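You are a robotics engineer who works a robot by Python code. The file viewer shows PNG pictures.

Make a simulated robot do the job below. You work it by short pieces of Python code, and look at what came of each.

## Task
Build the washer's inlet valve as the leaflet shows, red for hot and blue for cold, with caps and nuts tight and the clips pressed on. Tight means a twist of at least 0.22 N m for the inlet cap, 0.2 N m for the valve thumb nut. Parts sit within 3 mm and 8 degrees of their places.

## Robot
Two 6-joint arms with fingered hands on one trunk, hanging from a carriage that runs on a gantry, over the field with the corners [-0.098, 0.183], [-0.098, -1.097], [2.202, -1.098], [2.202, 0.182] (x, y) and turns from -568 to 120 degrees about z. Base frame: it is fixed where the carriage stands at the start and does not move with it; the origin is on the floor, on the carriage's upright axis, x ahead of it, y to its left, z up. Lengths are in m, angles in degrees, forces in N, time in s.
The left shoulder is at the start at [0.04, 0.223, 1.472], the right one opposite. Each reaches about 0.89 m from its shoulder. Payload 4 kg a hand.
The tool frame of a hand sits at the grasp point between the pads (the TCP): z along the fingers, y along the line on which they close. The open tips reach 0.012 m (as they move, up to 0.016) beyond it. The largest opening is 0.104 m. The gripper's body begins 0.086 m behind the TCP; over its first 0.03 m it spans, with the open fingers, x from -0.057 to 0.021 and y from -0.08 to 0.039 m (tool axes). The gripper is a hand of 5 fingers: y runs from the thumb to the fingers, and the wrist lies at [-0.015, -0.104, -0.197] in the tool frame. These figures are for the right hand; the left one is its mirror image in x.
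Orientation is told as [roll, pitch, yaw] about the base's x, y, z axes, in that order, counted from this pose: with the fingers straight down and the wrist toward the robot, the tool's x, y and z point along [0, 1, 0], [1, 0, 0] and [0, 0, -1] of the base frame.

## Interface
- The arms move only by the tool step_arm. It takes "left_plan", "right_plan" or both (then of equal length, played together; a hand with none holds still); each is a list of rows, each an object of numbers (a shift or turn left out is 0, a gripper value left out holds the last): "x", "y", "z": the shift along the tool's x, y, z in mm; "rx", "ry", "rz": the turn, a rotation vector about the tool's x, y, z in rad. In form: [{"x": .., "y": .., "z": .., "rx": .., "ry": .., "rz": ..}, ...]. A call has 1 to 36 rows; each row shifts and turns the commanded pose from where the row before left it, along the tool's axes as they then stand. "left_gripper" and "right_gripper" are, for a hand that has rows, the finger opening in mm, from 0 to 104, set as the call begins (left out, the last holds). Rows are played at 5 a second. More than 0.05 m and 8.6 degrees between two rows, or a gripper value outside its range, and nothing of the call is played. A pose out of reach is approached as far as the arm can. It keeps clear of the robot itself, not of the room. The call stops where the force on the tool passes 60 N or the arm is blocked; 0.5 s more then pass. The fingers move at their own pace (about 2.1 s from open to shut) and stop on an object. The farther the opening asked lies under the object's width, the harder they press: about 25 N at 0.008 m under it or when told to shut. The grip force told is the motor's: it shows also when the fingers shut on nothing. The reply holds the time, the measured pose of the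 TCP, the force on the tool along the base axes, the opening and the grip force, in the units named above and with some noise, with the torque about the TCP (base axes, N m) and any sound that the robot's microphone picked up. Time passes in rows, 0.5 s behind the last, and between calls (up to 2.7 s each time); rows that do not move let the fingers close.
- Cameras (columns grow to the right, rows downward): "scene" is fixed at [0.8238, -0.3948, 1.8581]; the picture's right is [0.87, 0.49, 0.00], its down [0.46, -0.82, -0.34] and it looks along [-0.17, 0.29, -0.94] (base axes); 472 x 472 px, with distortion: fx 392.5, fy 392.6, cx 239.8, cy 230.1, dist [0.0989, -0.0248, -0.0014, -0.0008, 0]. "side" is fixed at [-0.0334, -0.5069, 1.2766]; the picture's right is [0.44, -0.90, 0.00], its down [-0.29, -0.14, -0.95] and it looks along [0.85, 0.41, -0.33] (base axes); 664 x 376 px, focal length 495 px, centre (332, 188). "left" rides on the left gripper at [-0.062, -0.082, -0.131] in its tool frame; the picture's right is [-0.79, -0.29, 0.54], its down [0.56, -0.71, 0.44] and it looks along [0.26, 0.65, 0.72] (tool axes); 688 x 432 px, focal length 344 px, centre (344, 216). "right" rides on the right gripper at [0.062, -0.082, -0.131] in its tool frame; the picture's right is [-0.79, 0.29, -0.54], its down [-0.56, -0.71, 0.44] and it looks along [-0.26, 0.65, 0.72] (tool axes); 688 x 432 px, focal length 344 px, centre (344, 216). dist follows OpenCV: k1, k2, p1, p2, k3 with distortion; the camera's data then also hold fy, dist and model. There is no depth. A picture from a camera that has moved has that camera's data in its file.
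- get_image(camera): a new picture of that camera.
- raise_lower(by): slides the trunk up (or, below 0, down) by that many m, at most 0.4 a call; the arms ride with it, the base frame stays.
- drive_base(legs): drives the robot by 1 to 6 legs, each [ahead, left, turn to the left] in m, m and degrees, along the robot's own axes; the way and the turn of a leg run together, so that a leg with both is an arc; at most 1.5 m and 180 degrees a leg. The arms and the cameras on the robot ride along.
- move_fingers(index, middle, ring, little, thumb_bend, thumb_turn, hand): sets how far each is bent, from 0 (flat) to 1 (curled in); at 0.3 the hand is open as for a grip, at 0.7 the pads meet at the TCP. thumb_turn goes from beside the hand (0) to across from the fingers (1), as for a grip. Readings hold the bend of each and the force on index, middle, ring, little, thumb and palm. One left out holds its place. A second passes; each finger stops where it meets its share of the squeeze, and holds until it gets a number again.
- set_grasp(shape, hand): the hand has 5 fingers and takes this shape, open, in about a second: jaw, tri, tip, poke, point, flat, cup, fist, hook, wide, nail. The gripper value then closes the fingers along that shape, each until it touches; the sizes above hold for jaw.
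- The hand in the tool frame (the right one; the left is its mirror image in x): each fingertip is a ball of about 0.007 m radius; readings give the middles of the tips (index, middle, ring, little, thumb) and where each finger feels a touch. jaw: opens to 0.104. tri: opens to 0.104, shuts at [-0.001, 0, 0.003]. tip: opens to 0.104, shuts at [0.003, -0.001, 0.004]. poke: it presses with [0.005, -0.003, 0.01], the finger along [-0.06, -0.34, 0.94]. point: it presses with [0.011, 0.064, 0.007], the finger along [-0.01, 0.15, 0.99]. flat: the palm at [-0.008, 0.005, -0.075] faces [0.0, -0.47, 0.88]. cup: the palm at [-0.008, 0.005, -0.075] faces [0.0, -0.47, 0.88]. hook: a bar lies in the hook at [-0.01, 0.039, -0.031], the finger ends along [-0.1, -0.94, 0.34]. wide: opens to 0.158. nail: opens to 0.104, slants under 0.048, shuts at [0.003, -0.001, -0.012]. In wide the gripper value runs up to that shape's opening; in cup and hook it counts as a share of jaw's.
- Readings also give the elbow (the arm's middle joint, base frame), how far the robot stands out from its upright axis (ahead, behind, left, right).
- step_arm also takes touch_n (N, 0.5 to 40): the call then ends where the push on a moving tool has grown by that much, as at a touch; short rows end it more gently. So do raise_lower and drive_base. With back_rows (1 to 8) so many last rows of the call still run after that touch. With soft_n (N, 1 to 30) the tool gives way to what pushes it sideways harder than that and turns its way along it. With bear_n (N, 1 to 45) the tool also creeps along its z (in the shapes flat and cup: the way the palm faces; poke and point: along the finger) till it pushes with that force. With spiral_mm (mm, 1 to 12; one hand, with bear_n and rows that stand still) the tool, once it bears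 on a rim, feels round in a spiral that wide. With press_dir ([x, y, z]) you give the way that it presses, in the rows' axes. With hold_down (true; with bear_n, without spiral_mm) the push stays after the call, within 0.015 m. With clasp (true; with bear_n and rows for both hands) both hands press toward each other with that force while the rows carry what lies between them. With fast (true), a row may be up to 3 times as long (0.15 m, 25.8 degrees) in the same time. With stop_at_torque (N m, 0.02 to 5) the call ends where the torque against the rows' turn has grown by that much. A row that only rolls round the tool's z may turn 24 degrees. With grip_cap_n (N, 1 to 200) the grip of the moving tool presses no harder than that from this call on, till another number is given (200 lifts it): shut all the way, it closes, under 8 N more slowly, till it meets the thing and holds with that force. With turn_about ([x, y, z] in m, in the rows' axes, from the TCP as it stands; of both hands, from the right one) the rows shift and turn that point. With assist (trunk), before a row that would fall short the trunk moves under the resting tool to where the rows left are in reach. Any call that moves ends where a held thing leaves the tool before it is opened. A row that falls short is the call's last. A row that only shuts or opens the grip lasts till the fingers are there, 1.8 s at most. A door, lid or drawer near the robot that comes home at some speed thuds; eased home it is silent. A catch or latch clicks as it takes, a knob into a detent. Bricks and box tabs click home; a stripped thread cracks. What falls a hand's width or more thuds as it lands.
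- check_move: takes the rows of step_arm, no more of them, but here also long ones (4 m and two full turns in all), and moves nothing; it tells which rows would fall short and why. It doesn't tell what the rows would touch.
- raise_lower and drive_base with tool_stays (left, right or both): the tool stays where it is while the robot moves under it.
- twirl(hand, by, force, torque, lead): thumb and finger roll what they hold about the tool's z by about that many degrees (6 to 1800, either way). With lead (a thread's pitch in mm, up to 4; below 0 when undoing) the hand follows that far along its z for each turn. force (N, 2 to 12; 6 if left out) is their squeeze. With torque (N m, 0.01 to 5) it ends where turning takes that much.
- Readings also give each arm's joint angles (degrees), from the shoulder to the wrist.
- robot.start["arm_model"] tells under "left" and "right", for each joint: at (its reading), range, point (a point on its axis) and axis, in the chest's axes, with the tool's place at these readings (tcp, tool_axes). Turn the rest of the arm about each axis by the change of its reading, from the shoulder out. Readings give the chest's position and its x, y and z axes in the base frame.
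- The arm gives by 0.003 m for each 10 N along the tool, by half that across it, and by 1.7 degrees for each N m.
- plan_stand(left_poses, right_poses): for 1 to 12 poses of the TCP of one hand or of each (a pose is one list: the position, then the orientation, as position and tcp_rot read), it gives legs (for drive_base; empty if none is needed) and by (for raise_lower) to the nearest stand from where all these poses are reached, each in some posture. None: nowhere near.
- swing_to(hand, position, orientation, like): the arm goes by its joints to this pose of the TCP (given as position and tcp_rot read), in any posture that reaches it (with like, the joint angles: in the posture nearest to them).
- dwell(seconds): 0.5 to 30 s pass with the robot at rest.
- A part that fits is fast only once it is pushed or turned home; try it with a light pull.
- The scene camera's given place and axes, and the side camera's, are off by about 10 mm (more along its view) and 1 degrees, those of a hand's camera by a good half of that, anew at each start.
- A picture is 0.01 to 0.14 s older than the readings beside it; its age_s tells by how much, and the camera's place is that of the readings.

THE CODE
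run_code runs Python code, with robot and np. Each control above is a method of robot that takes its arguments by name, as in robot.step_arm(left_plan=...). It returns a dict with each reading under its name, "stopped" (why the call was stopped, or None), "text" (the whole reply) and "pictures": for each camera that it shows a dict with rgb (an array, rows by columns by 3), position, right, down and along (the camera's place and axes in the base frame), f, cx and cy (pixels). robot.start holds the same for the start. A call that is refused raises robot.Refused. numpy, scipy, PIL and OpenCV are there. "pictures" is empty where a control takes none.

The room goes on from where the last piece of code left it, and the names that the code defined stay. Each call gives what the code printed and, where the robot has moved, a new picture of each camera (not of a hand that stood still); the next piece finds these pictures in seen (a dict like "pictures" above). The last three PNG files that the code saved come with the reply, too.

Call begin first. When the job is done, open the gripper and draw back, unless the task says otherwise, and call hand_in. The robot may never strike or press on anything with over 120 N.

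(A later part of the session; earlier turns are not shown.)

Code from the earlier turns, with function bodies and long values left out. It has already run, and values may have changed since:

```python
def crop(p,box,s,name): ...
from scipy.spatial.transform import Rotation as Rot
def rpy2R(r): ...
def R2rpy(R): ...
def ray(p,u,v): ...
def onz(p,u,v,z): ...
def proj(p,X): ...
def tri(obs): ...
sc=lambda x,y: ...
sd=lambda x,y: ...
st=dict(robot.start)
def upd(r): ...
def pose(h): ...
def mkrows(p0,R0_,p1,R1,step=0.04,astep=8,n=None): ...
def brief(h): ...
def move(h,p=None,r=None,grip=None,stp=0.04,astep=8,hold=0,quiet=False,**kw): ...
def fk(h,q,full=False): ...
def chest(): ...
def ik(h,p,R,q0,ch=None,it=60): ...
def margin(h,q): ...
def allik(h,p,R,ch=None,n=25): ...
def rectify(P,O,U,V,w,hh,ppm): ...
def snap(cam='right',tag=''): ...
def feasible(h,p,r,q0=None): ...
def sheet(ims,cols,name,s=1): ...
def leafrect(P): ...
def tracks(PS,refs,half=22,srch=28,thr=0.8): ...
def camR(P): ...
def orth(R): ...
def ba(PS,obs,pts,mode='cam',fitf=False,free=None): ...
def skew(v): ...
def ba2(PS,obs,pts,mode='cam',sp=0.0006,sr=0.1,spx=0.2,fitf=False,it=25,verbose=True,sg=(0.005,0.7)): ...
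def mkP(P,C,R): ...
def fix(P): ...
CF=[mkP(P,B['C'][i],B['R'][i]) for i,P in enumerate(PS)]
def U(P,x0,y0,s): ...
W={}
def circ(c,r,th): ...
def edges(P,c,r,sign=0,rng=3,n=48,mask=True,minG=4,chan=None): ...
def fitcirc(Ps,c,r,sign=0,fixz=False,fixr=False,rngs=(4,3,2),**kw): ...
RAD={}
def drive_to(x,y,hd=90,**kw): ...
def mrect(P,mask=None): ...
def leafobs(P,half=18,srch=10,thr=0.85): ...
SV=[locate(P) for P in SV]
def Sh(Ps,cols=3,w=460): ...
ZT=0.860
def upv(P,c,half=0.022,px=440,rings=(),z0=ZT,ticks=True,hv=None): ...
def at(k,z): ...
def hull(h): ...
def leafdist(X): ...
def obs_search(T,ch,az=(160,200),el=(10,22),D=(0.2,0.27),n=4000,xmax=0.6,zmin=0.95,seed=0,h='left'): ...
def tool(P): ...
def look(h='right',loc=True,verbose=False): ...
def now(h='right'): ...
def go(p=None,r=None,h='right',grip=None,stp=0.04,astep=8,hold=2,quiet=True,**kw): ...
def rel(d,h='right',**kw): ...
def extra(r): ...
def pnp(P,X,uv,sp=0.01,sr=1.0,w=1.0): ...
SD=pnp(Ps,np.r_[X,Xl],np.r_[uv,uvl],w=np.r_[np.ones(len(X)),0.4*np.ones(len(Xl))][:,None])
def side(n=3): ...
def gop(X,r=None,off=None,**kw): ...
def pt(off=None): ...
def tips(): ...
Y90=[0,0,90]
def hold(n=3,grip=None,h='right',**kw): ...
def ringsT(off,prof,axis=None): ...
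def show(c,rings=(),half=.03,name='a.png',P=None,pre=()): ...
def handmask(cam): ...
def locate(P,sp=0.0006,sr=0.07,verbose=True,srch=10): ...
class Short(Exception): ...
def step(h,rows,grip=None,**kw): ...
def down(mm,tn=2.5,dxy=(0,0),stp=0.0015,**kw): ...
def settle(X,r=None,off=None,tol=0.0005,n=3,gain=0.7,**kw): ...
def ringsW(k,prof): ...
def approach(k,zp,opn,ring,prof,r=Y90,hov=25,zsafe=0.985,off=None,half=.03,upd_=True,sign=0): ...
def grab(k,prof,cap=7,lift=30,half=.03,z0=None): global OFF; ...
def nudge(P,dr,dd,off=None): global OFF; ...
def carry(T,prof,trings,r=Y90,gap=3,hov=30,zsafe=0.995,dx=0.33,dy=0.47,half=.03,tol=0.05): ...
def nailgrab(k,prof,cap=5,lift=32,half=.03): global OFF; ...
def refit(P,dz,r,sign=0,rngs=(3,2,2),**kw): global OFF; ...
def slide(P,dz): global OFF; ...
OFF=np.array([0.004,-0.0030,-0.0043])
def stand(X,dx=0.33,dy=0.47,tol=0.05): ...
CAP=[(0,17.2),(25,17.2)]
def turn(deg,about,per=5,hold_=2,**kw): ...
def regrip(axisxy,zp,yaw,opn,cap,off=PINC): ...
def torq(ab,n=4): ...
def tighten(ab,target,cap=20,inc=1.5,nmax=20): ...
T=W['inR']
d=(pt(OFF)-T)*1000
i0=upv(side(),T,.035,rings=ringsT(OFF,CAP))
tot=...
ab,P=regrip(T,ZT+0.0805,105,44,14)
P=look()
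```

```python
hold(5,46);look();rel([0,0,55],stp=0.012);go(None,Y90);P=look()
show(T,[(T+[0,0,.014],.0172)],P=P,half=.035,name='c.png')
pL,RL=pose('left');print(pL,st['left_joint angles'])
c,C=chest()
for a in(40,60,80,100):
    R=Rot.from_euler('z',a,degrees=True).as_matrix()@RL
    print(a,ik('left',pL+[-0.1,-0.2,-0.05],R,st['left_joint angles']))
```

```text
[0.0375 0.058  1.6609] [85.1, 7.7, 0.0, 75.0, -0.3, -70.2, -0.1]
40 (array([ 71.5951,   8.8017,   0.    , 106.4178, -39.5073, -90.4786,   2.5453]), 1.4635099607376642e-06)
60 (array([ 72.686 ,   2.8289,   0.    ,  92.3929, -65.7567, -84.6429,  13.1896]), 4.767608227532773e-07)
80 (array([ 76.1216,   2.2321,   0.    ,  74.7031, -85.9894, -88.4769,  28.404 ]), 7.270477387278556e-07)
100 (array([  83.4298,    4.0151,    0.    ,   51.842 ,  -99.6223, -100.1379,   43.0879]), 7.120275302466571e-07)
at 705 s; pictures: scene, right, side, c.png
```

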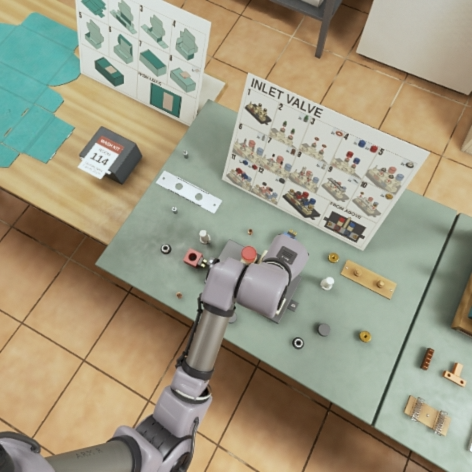

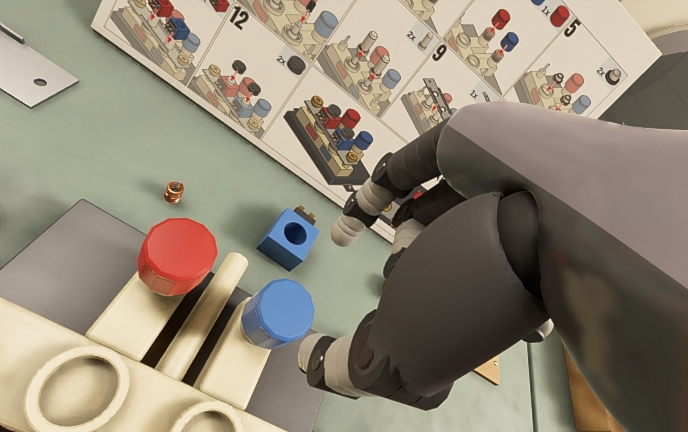

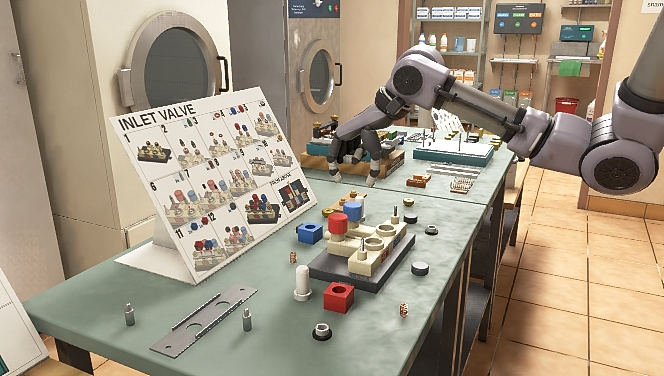

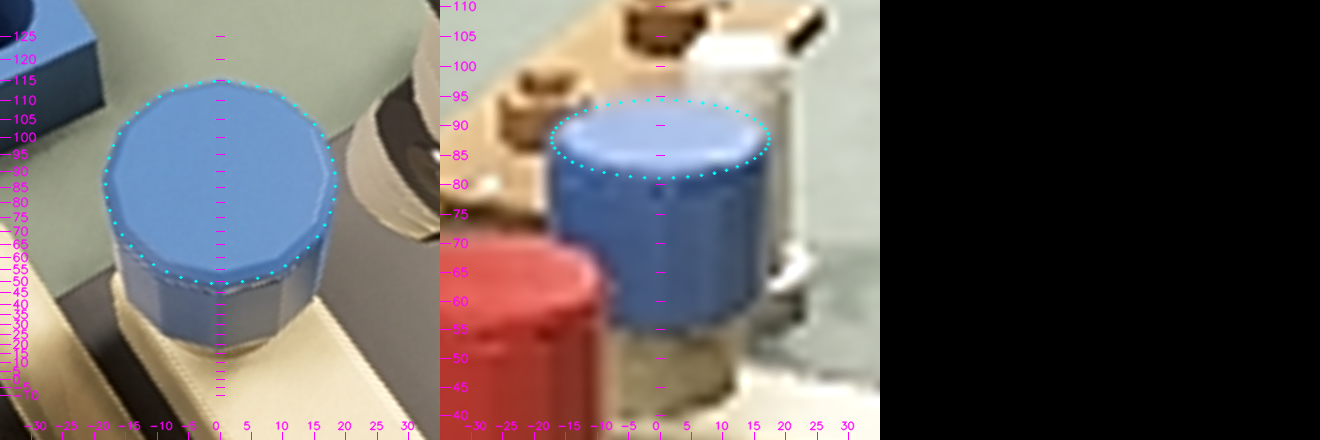

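```python
ims=[]
for a in(60,105):
    move('left',pL+[-0.1,-0.2,-0.05],Rot.from_euler('z',a,degrees=True).as_matrix()@RL,quiet=True)
    Pl=snap('left');ims.append(Pl['rgb']);print(proj(Pl,SD['position']),(SD['position']-Pl['position'])@Pl['along'])
move('left',pL+[0.03,-0.17,-0.03],RL);print(st['left_joint angles'],st['left_elbow'])
sheet(ims,2,'a.png')
```

```text
[-369.5003 3366.4179] 0.05468095461728544
[287.9308 728.9703] 0.3310402970584677
left t 712.6 p [0.0669, -0.1128, 1.6321] r [1.6, -52.9, 97.0] F [-0.2, -0.8, 0.8] T [0.01, -0.02, 0.0] w 0.1039 g 0.0 ff [0.0, 0.0, 0.1, 0.0, 0.0, 0.1] stop None
[75.5, 7.5, 0.0, 116.6, -0.9, -102.4, 0.7] [0.1309, -0.2891, 1.358]
at 713 s; pictures: scene, left, side, a.png
```

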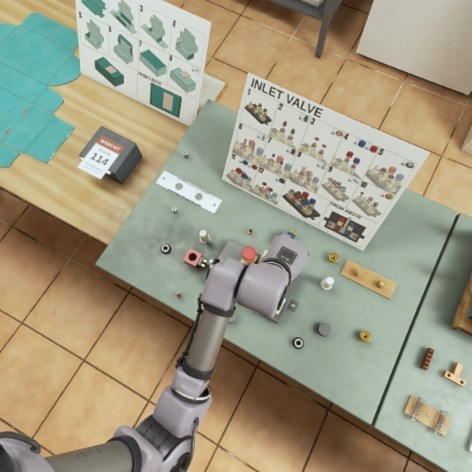

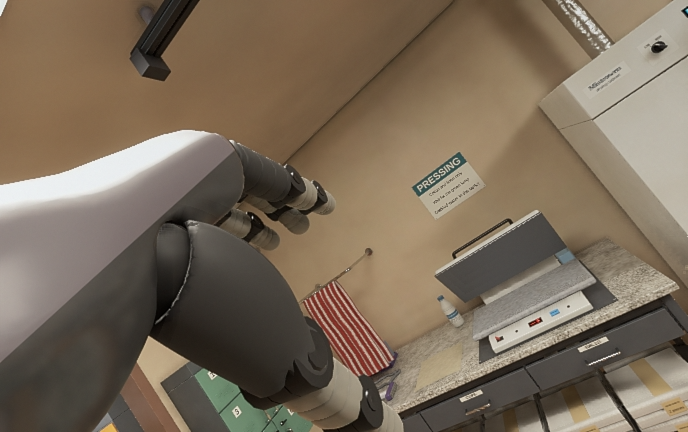

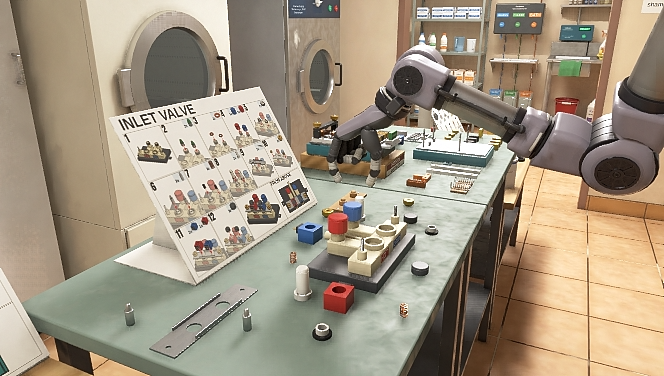

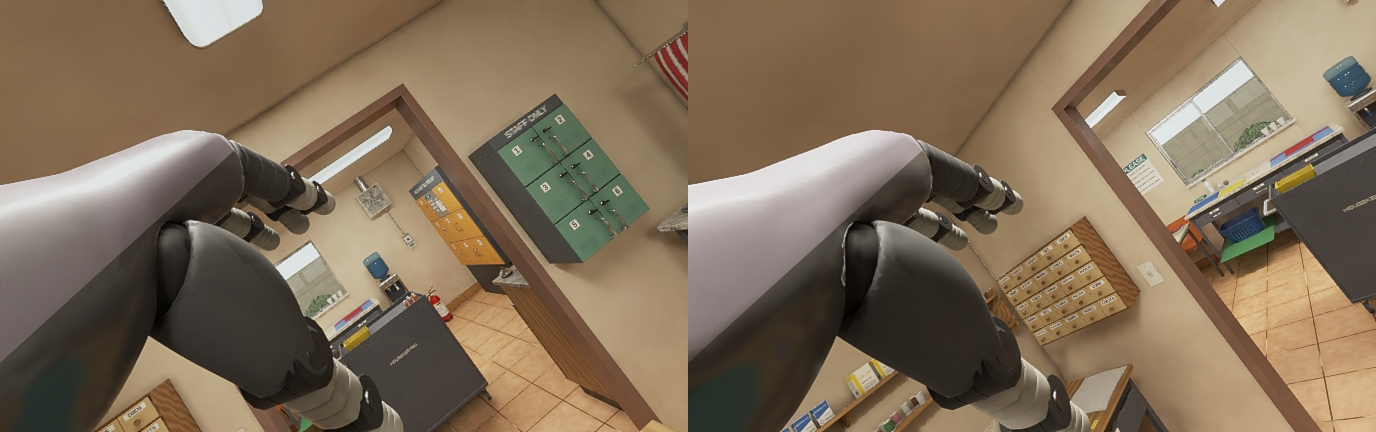

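```python
hold(2,60)
SL=[]
go([0.76,-0.22,1.0],Y90)
for p,r in[([0.77,-0.29,0.99],[0,0,90]),([0.72,-0.10,0.99],[0,0,100])]:
    go(p,r,hold=3);SL.append(look())
go([0.72,-0.2,1.0],Y90);drive_to(0.25,-0.72)
for p,r in[([0.66,-0.27,0.985],[0,0,110]),([0.59,-0.27,0.975],[0,0,70]),([0.57,-0.2,0.975],[0,0,95])]:
    go(p,r,hold=3);SL.append(look())
go([0.57,-0.22,0.98],Y90);drive_to(0.15,-0.58)
for p,r in[([0.54,-0.12,0.98],[0,0,100]),([0.47,-0.12,0.97],[0,0,70]),([0.47,-0.04,0.97],[0,0,95]),([0.53,-0.06,0.99],[0,0,120])]:
    go(p,r,hold=3);SL.append(look())
go([0.5,-0.1,0.99],Y90)
sheet([P['rgb'][:,:460] for P in SL],3,'a.png')
```

```text
base [0.2497, -0.7197, 1.4128] None
base [0.1513, -0.5794, 1.4151] None
at 736 s; pictures: scene, right, left, side, a.png
```

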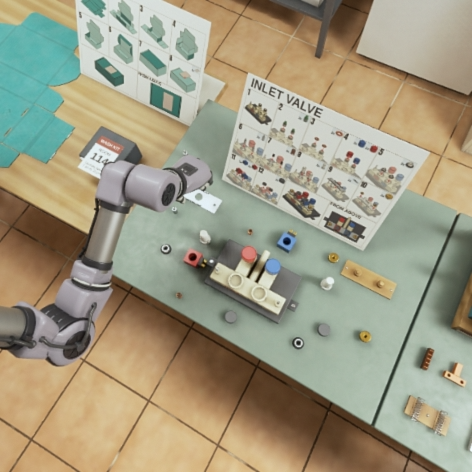

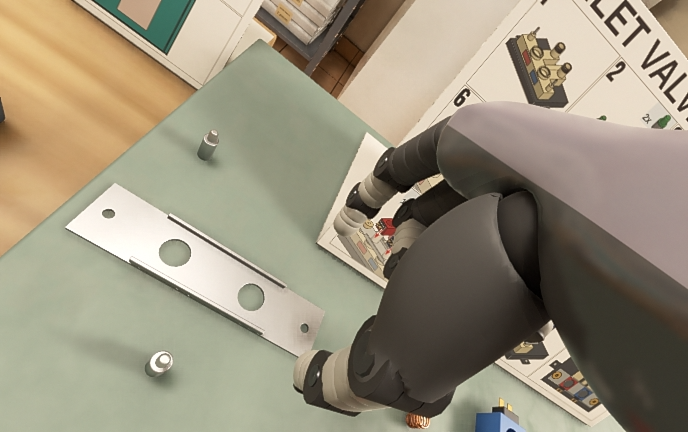

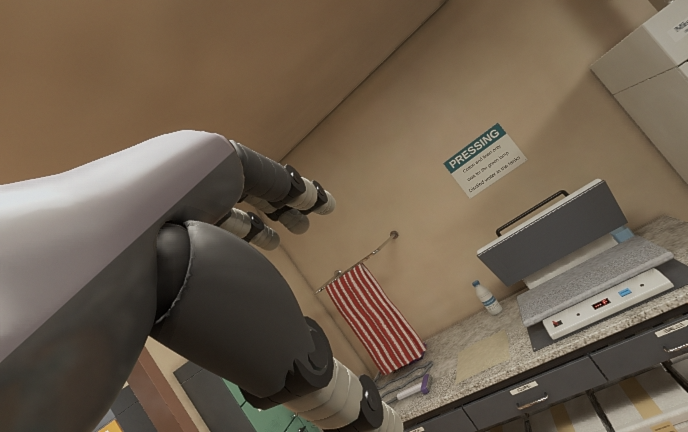

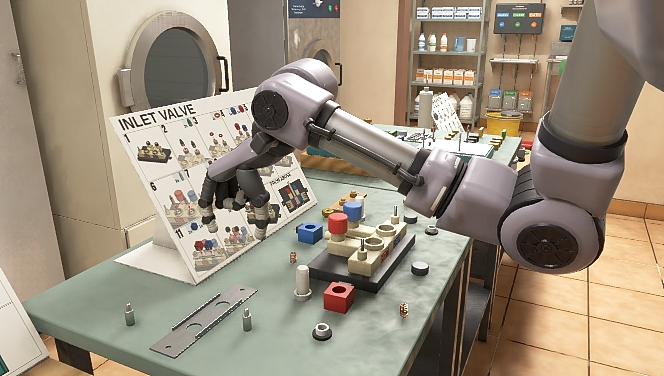

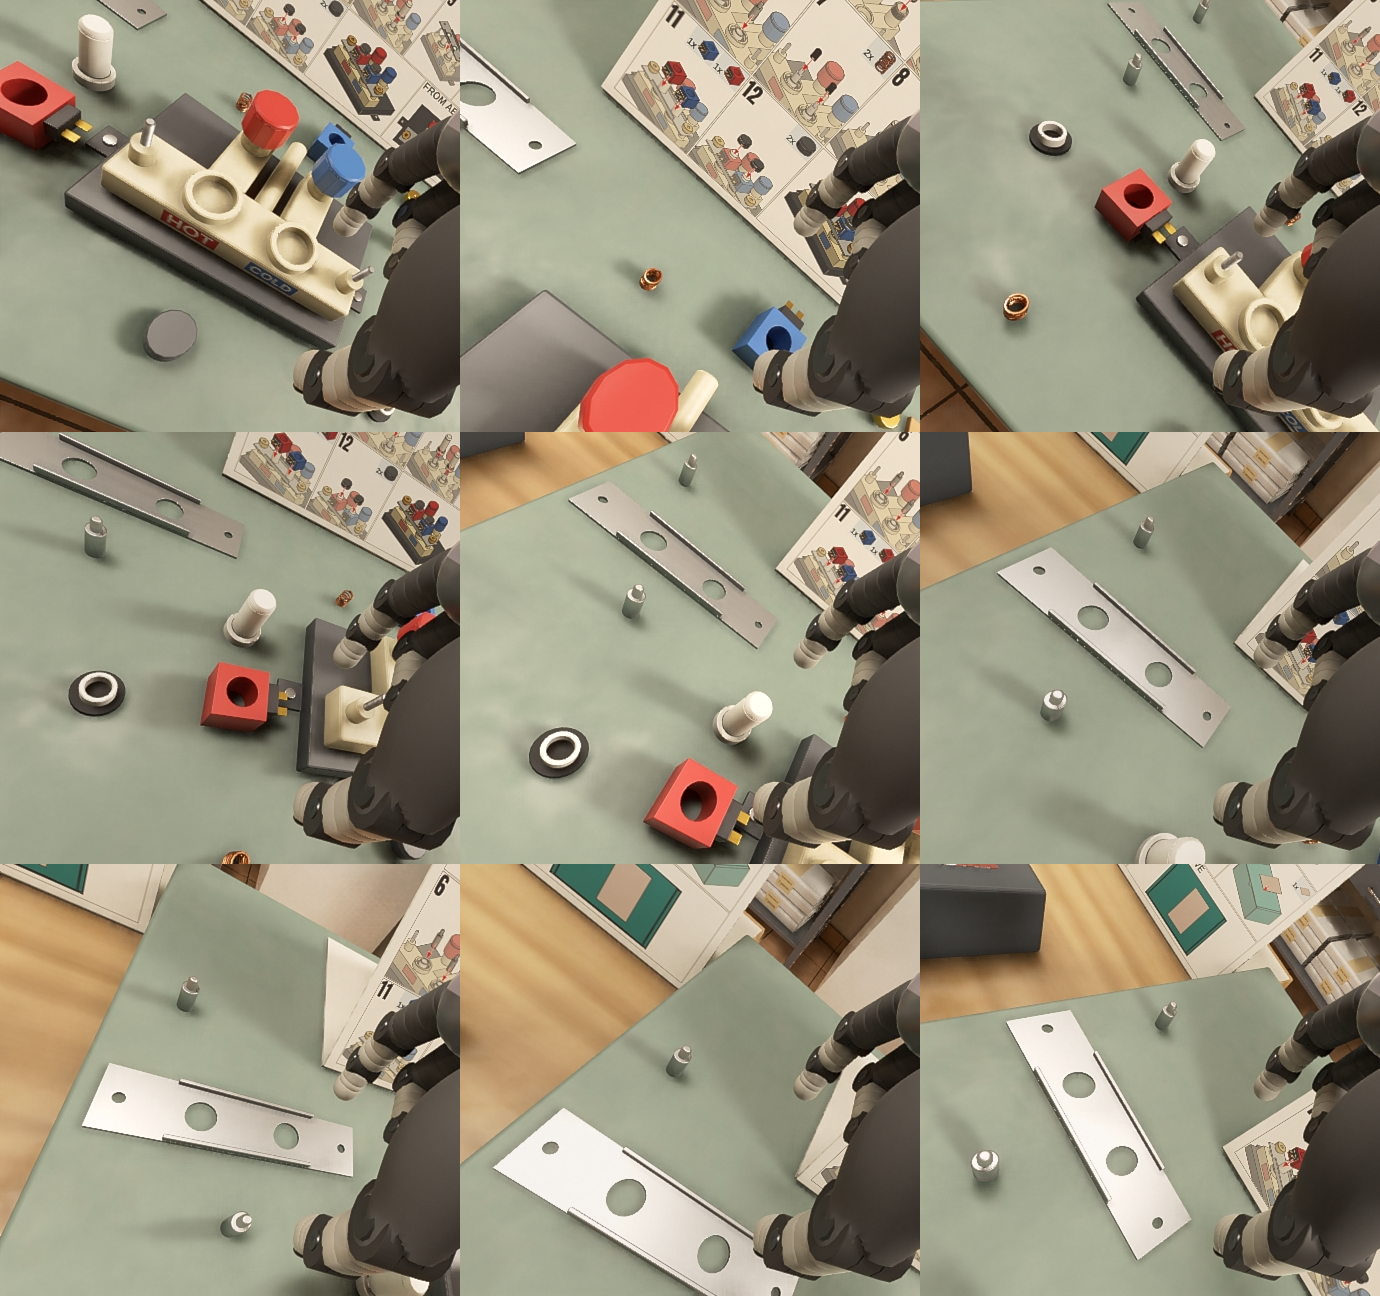

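```python
s=Sh(SL)
ini={'diaA':[s(1051,130),s(98,686),s(559,748)],'plA':[s(694,456),s(1150,519),s(193,979),s(686,1049),s(1173,1005)],'plB':[s(1137,58),s(97,520),s(639,587),s(1058,695),s(245,1219),s(984,1156)],'sprA':[s(1017,302),(SD,404.3,304.5)],'sprB':[s(654,274),s(348,594)],'tubeA':[s(95,23),s(1204,146),s(264,597),s(760,701)],'coilR':[s(23,91),s(1139,196),s(242,691),s(698,799)],'ph1':[s(602,499),s(1039,570),s(119,1097),s(551,1147),s(1047,1028)],'ph2':[s(653,541),s(1093,617),s(200,1116),s(626,1197),s(1078,1084)],'ph3':[s(714,589),s(1158,674),s(286,1136),s(713,1254),s(1122,1160)],'ph4':[s(758,624),s(1207,716),s(341,1148),s(1157,1222)]}
for k,v in ini.items():
    W[k],e=tri(v);print(k,W[k],e)
W['clipA']=onz(*s(172,334),0.873);W['diaB']=onz(SV[6],64,378,0.871);print(W['clipA'],W['diaB'])
Q=side()
sheet([upv(SL[2],at('diaA',6),.02),upv(SL[4],at('diaA',6),.02),upv(Q,at('diaA',6),.02),upv(SL[3],at('plB',15),.022),upv(SL[7],at('plA',15),.022),upv(Q,at('plB',15),.022),upv(SL[1],at('sprB',8),.016),upv(SL[2],at('sprA',8),.016),upv(Q,at('sprA',8),.016)],3,'a.png')
```

```text
diaA [ 0.4884 -0.241   0.8738] [0.2, 0.6, 0.4]
plA [0.3924 0.0188 0.892 ] [0.8, 0.5, 0.7, 0.5, 1.5]
plB [ 0.4549 -0.1389  0.8906] [1.2, 0.8, 1.1, 0.5, 0.2, 0.7]
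sprA [ 0.5847 -0.3269  0.8781] [0.8, 0.8]
sprB [ 0.6597 -0.0941  0.8757] [0.5, 0.5]
tubeA [ 0.5636 -0.1671  0.9112] [0.7, 0.7, 0.8, 0.8]
coilR [ 0.5664 -0.2294  0.8874] [0.7, 0.8, 0.0, 0.3]
ph1 [ 0.373 -0.07   0.862] [1.2, 0.3, 0.3, 0.9, 0.8]
ph2 [ 0.4228 -0.0706  0.8615] [0.5, 0.2, 0.6, 0.8, 0.6]
ph3 [ 0.487  -0.0716  0.8625] [0.3, 0.3, 0.2, 0.2, 0.5]
ph4 [ 0.5369 -0.072   0.8631] [0.4, 0.4, 0.4, 0.3]
[ 0.7234 -0.3117  0.873 ] [ 0.8935 -0.2864  0.871 ]
at 736 s; pictures: a.png
```

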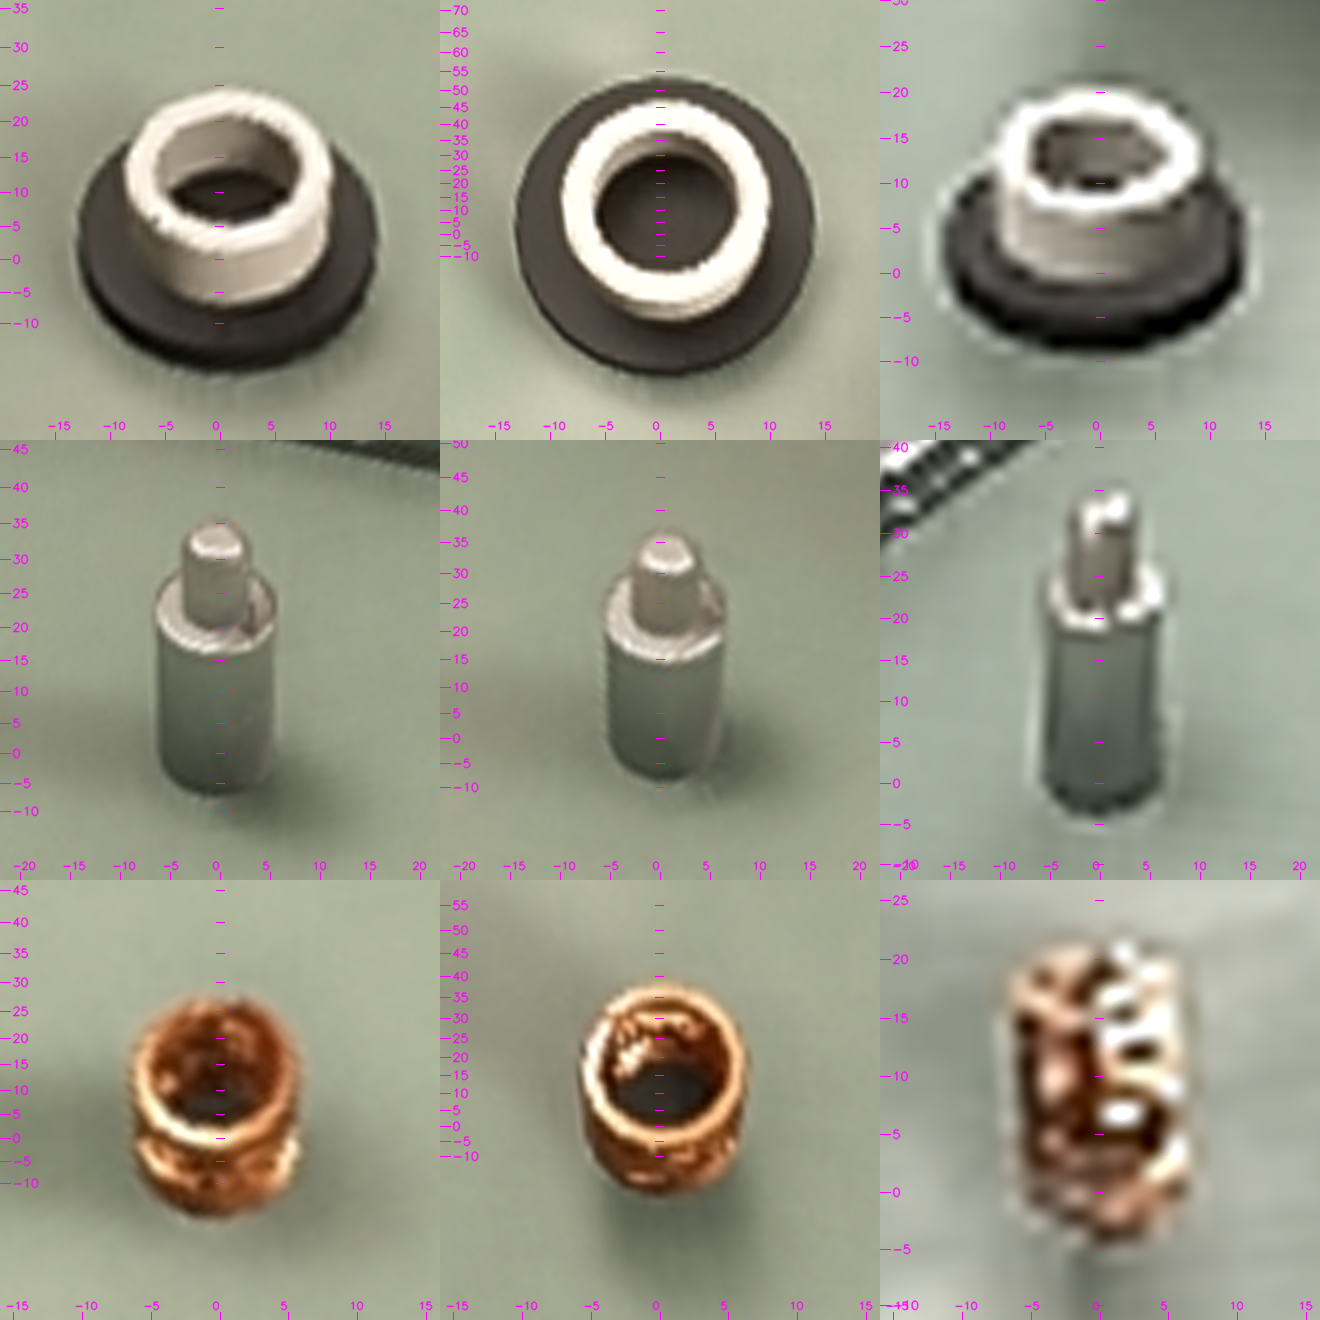

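```python
for k,z,r in[('diaA',3,13.5),('diaA',13,6.4),('plA',23,5.8),('plB',23,5.8),('sprA',16,6),('sprB',16,6),('tubeA',51,8.3),('coilR',27.4,10.5),('clipA',13,14),('ph2',2,11),('ph3',2,11),('ph1',2,3.5),('ph4',2,3.5)]:
    c,rr,e,n=fitcirc(SL+CF[:14],at(k,z),r/1000,0,rngs=(3,2,2));print(k,c,round(rr*1000,2),round(e,2),n)
sheet([upv(P,W['seatL']-[0,0,.004],.022,rings=[(W['seatL']-[0,0,.008],.0145)]) for P in(CF[1],CF[5],SL[0])],3,'c.png')
DIA=[(3,13.5),(13,9.1),(13,6.4)]
stand(W['diaA'],dx=0.33,dy=0.46);look()
approach('diaA',11.3,32,(3,13.5),DIA,zsafe=0.96);brief('right')
```

```text
diaA [ 0.4884 -0.2402  0.8613] 14.01 0.33 4
diaA [ 0.4887 -0.2405  0.8733] 6.41 0.21 3
plA [0.3926 0.0192 0.8825] 5.58 0.55 7
plB [ 0.4547 -0.1392  0.8826] 5.58 0.48 6
sprA [ 0.5843 -0.3271  0.8767] 5.01 0.37 2
sprB [ 0.6597 -0.095   0.876 ] 5.54 0.37 16
tubeA [ 0.5647 -0.168   0.9117] 8.21 0.18 11
coilR [ 0.5667 -0.2296  0.8877] 10.63 0.19 7
clipA [ 0.723  -0.311   0.8738] 13.83 0.26 6
ph2 [ 0.4229 -0.0709  0.8625] 10.69 0.28 8
ph3 [ 0.4869 -0.0716  0.8628] 10.7 0.2 13
ph1 [ 0.373  -0.0702  0.8623] 3.62 0.51 6
ph4 [ 0.5368 -0.072   0.8627] 3.6 0.15 13
base [0.1582, -0.7008, 1.4131] None
fit shift [-0.55  0.14  0.  ] res 0.27
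settled err mm [ 0.26 -0.16  0.34] rpy [-0.03  0.16 90.02]
settled err mm [ 1.23 -0.25 -0.09] rpy [ 0.22 -0.2  90.06]
(array([0.0074, 0.0217, 0.0041]), array([ 0.0004, -0.0243,  0.0023]))
right t 746.2 p [0.493, -0.2407, 0.8746] r [0.1, -0.2, 90.0] F [0.3, 0.1, 0.1] T [0.0, -0.03, 0.02] w 0.031 g 0.1 ff [0.0, 0.1, 0.1, 0.0, 0.0, 0.1] stop None
at 746 s; pictures: scene, right, left, side, c.png, a.png
```

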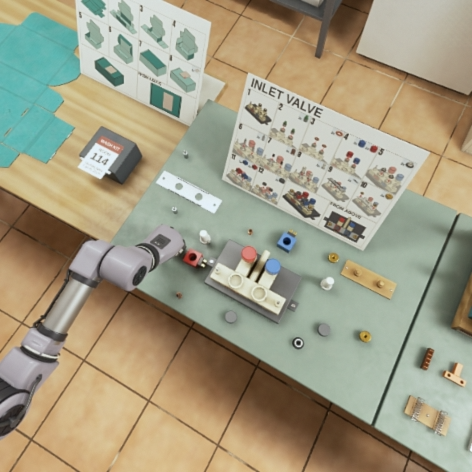

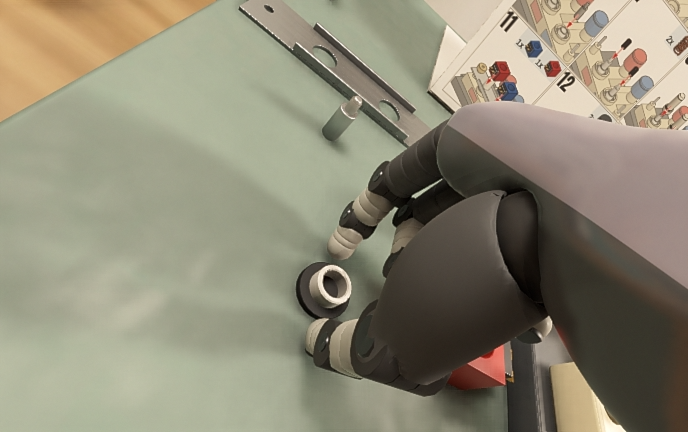

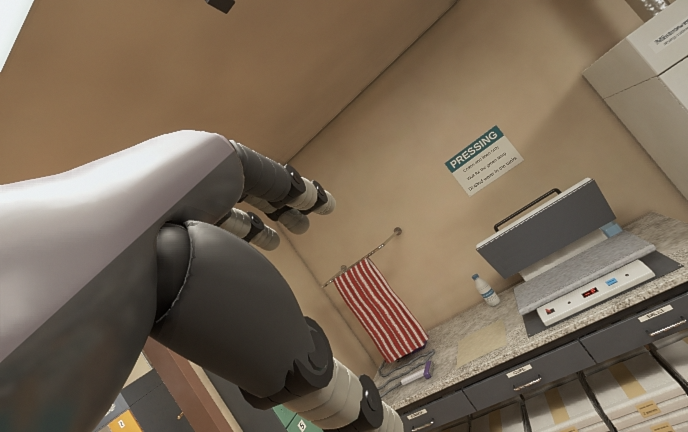

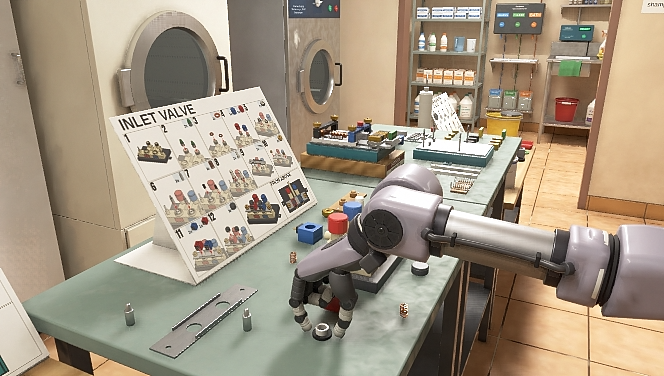

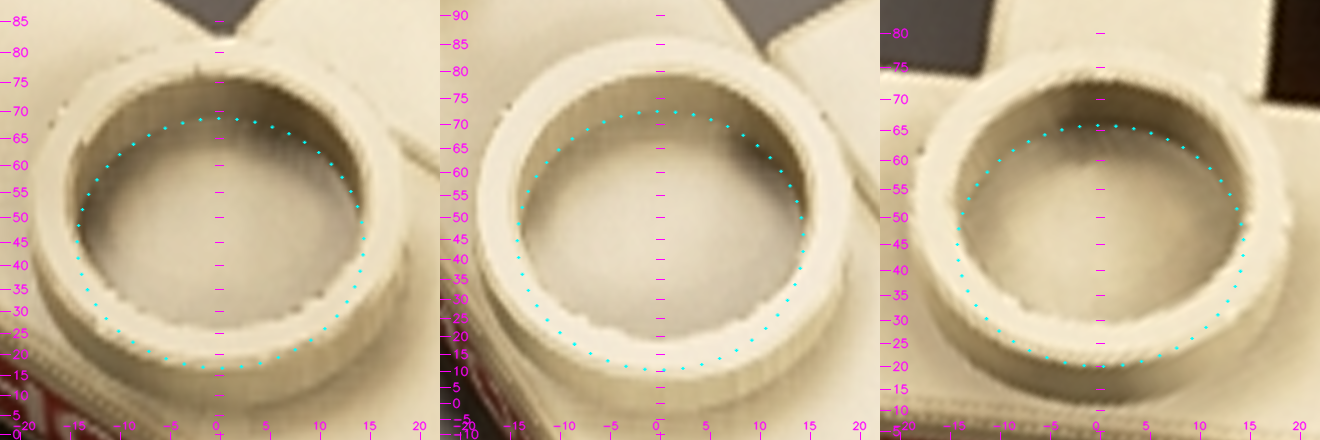

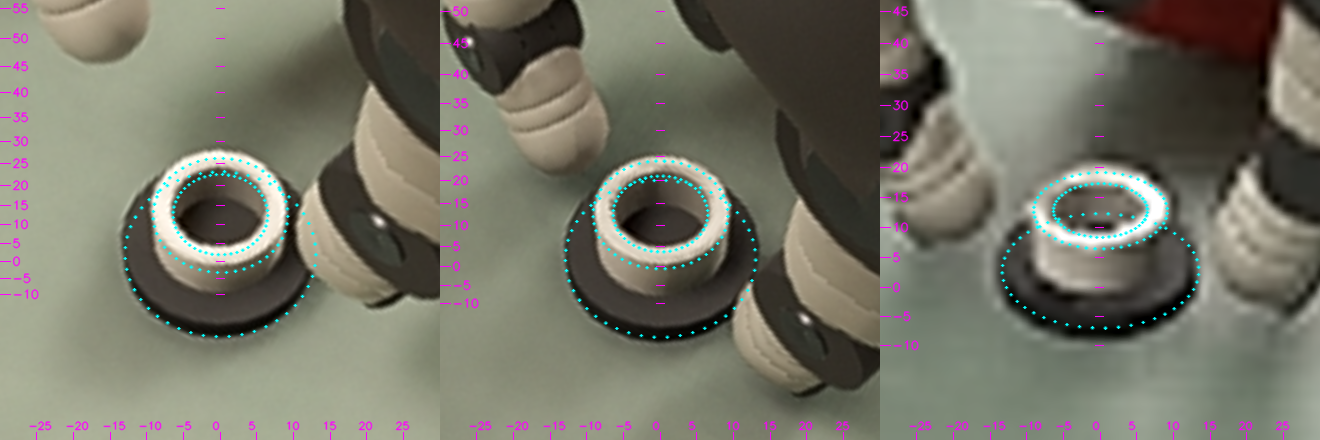

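```python
W['diaA'][:2]=[0.4887,-0.2402]
DIA=[(0.5,13.5),(13.3,9.1),(13.3,6.4)]
P=grab('diaA',DIA,cap=6,half=.025)
refit(P,13.3,6.4,sign=1)
show(pt(OFF)+[0,0,.006],ringsT(OFF,DIA),P=P,half=.025);
```

```text
right t 748.5 p [0.4923, -0.2393, 0.876] r [0.2, -0.2, 90.0] F [0.7, 0.1, 2.0] T [0.0, 0.01, -0.02] w 0.0101 g 6.0 ff [8.8, 0.0, 0.0, 0.1, 7.6, 0.0] stop None
(array([0.0067, 0.0139, 0.0035]), array([-0.0014, -0.0128,  0.0027])) ['right_touch: [[0.0061, 0.0099, 0.0062], -, -, -, [0.0001, -0.0077, 0.0037]]']
OFF [0.0038 0.0001 0.0148]
right t 749.9 p [0.4923, -0.2402, 0.9055] r [0.1, -0.2, 90.0] F [0.4, -0.1, -0.9] T [0.0, -0.03, 0.0] w 0.0097 g 5.8 ff [7.4, 0.0, 0.1, 0.0, 6.9, 0.0] stop None
refit [-0.07 -0.37  0.  ] 0.18
OFF [ 0.0039 -0.0002  0.0148]
at 750 s; pictures: scene, right, side, b.png, a.png
```

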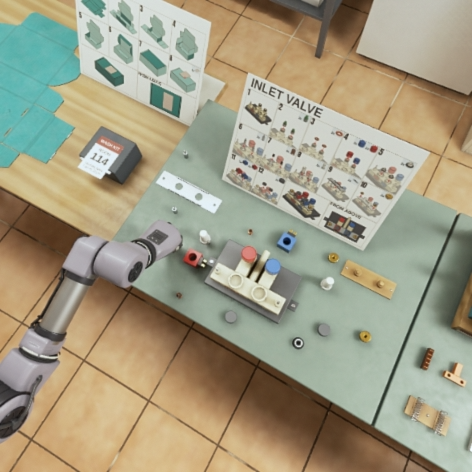

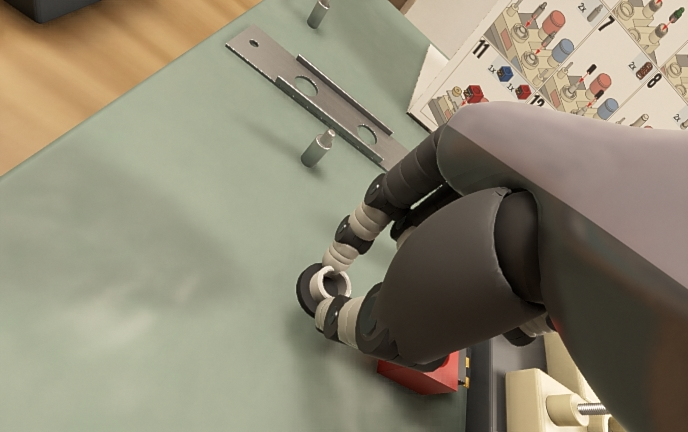

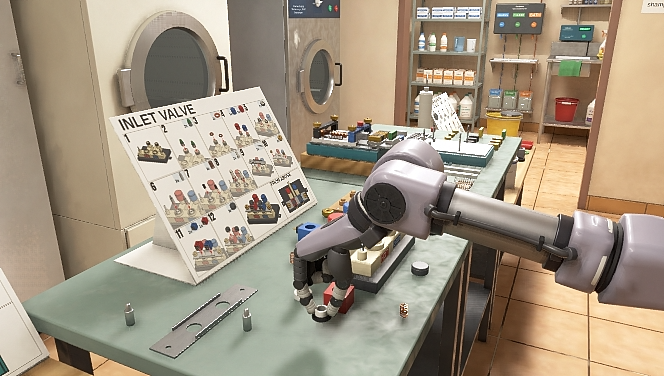

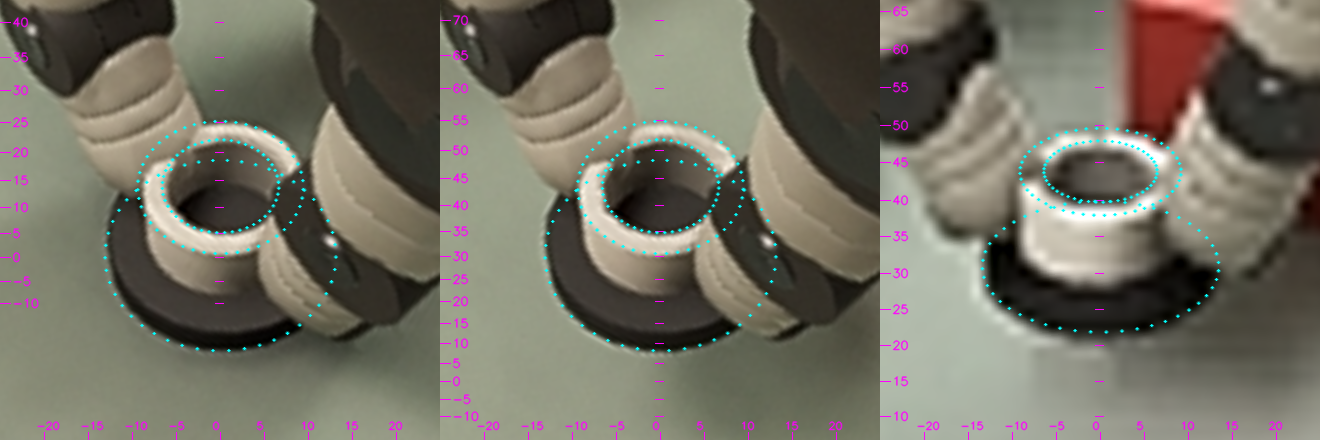

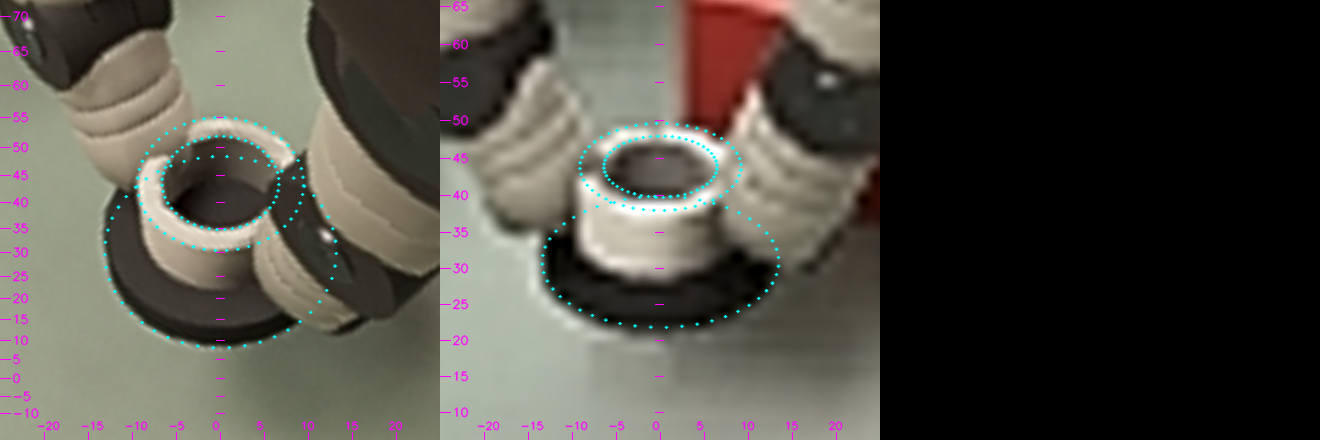

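```python
slide(P,-0.7)
T=W['seatL'].copy()
P=carry(T,DIA,[(T,RAD['seatL'])],zsafe=0.985,dx=0.34,dy=0.48,half=.028,gap=2.5,hov=25)
```

```text
OFF [0.0036 0.0001 0.0155]
base [0.3549, -0.7138, 1.4146] None
loc n 54 1 d [-0.13  0.23  0.26] [ 0.03 -0.03  0.02]
settled err mm [ 0.48 -0.36 -0.68] rpy [-0.04  0.29 89.99]
settled err mm [-0.29  0.28 -0.1 ] rpy [-0.02  0.23 90.01]
right t 758.7 p [0.6994, -0.2338, 0.9315] r [0.0, 0.3, 90.0] F [1.4, 0.3, -0.6] T [0.0, -0.01, -0.01] w 0.0103 g 6.0 ff [7.3, 0.0, 0.1, 0.0, 7.5, 0.2] stop None
at 759 s; pictures: scene, right, left, side, a.png
```

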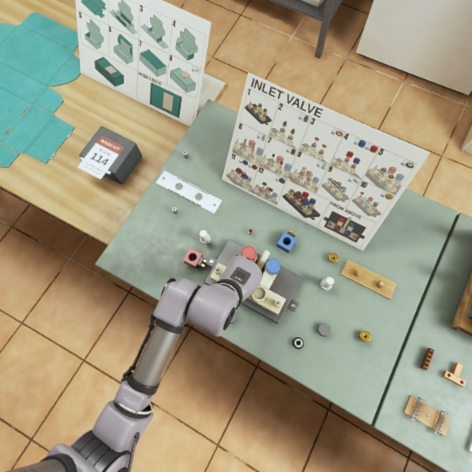

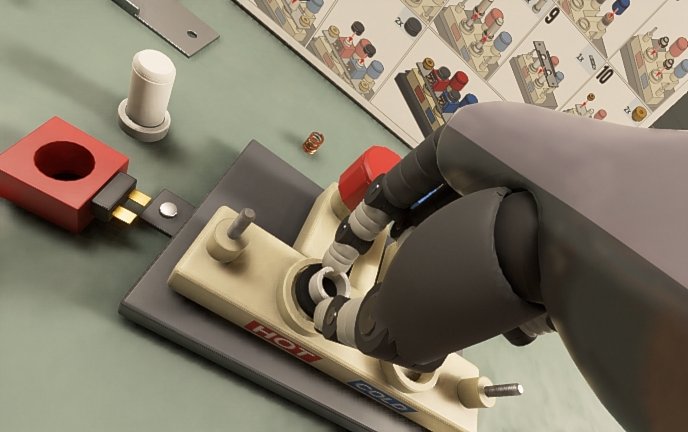

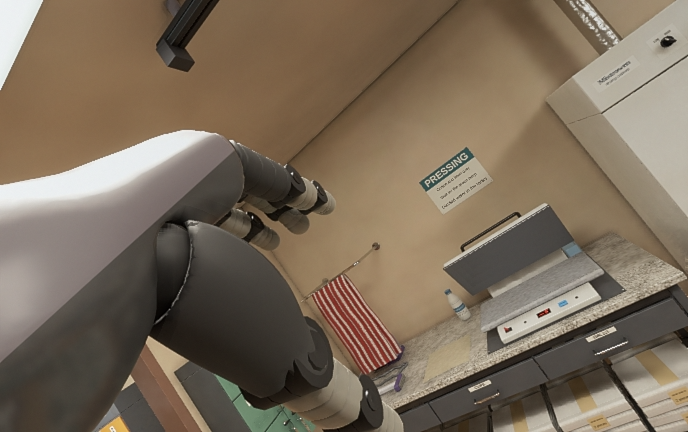

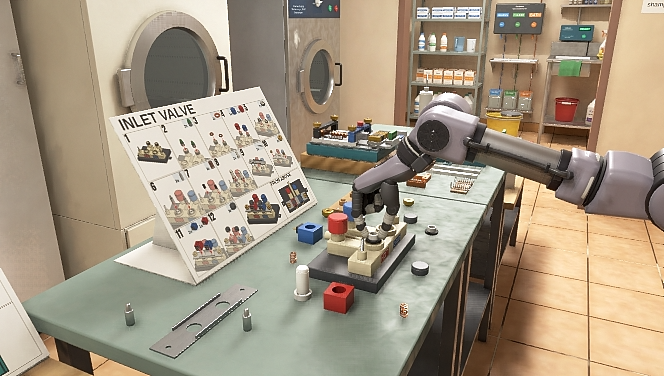

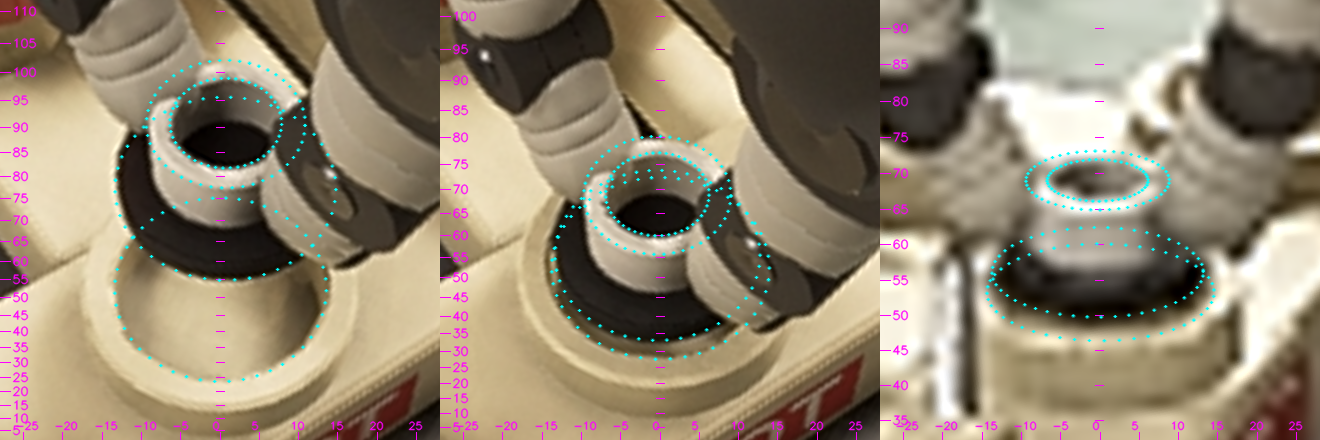

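```python
r=down(12,tn=2,stp=0.001);P=look();d=(pt(OFF)-T)*1000;print(d)
i0=upv(P,T,.025,rings=ringsT(OFF,DIA))
if d[2]<-3:
    hold(5,27);rel([0,0,35],stp=0.01);P=look()
    print(fitcirc([P],T+[0,0,.006],.0064,1,fixz=True,fixr=True,mask=False)[0]-T)
show(T,[(T+[0,0,.0055],.0064),(T+[0,0,.0055],.0091)],P=P,half=.025,pre=[i0]);
```

```text
right t 760.7 p [0.6974, -0.2345, 0.9262] r [0.0, 0.4, 90.0] F [-0.8, -0.9, 0.3] T [0.0, 0.03, -0.01] w 0.0103 g 6.4 ff [7.4, 0.1, 0.0, 0.0, 8.2, 0.0] stop stopped in row 7 (right hand): the force on the tool changed by as much as was asked; the commanded pose now lies on the row's line, as far along as the tool got
[-0.1664  0.3036 -1.3105]
at 761 s; pictures: scene, right, side, a.png
```

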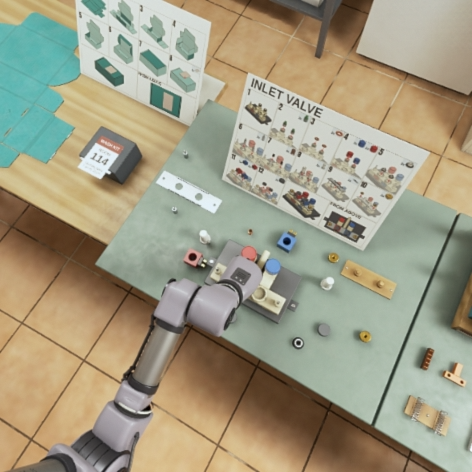

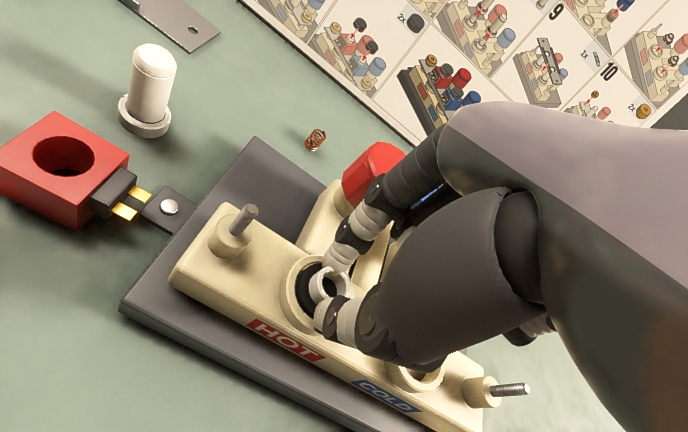

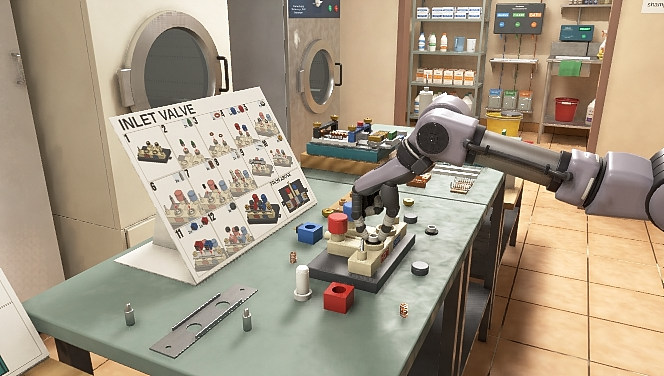

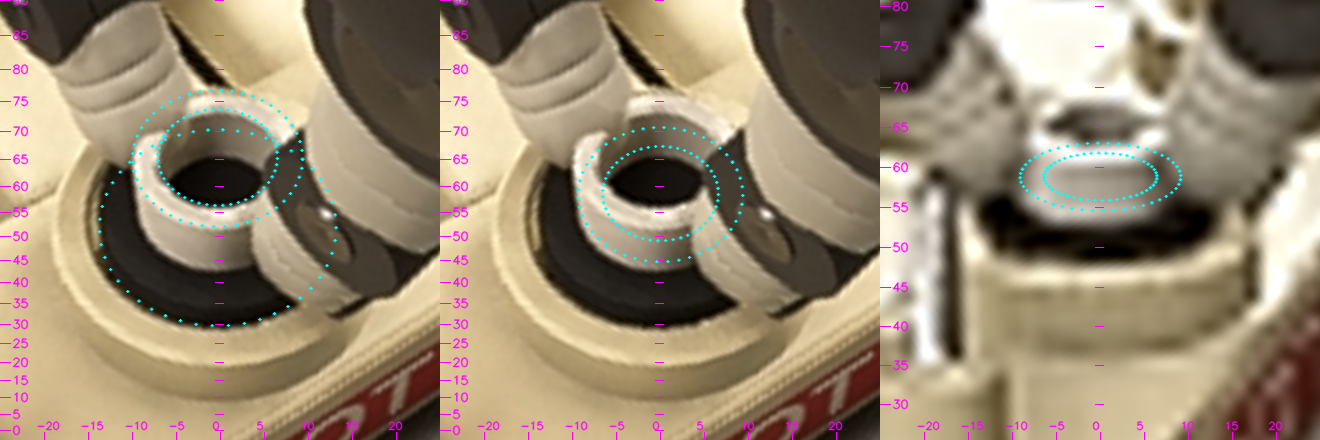

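```python
rel([0,-0.2,-0.7]);look();print((pt(OFF)-T)*1000);brief('right')
hold(6,27);rel([0,0,35],stp=0.01);P=look()
print(fitcirc([P],T+[0,0,.006],.0064,1,fixz=True,fixr=True,mask=False)[0]-T)
show(T,[(T+[0,0,.0055],.0064),(T+[0,0,.0055],.0091)],P=P,half=.025);
```

```text
[-0.8824 -0.071  -1.3127]
right t 761.3 p [0.6977, -0.2341, 0.927] r [0.0, 0.4, 90.0] F [-0.1, 0.1, 2.3] T [-0.04, 0.01, -0.03] w 0.0103 g 5.8 ff [7.4, 0.0, 0.0, 0.0, 10.2, 0.0] stop None
[-0.0008 -0.0013  0.006 ]
at 765 s; pictures: scene, right, side, a.png
```

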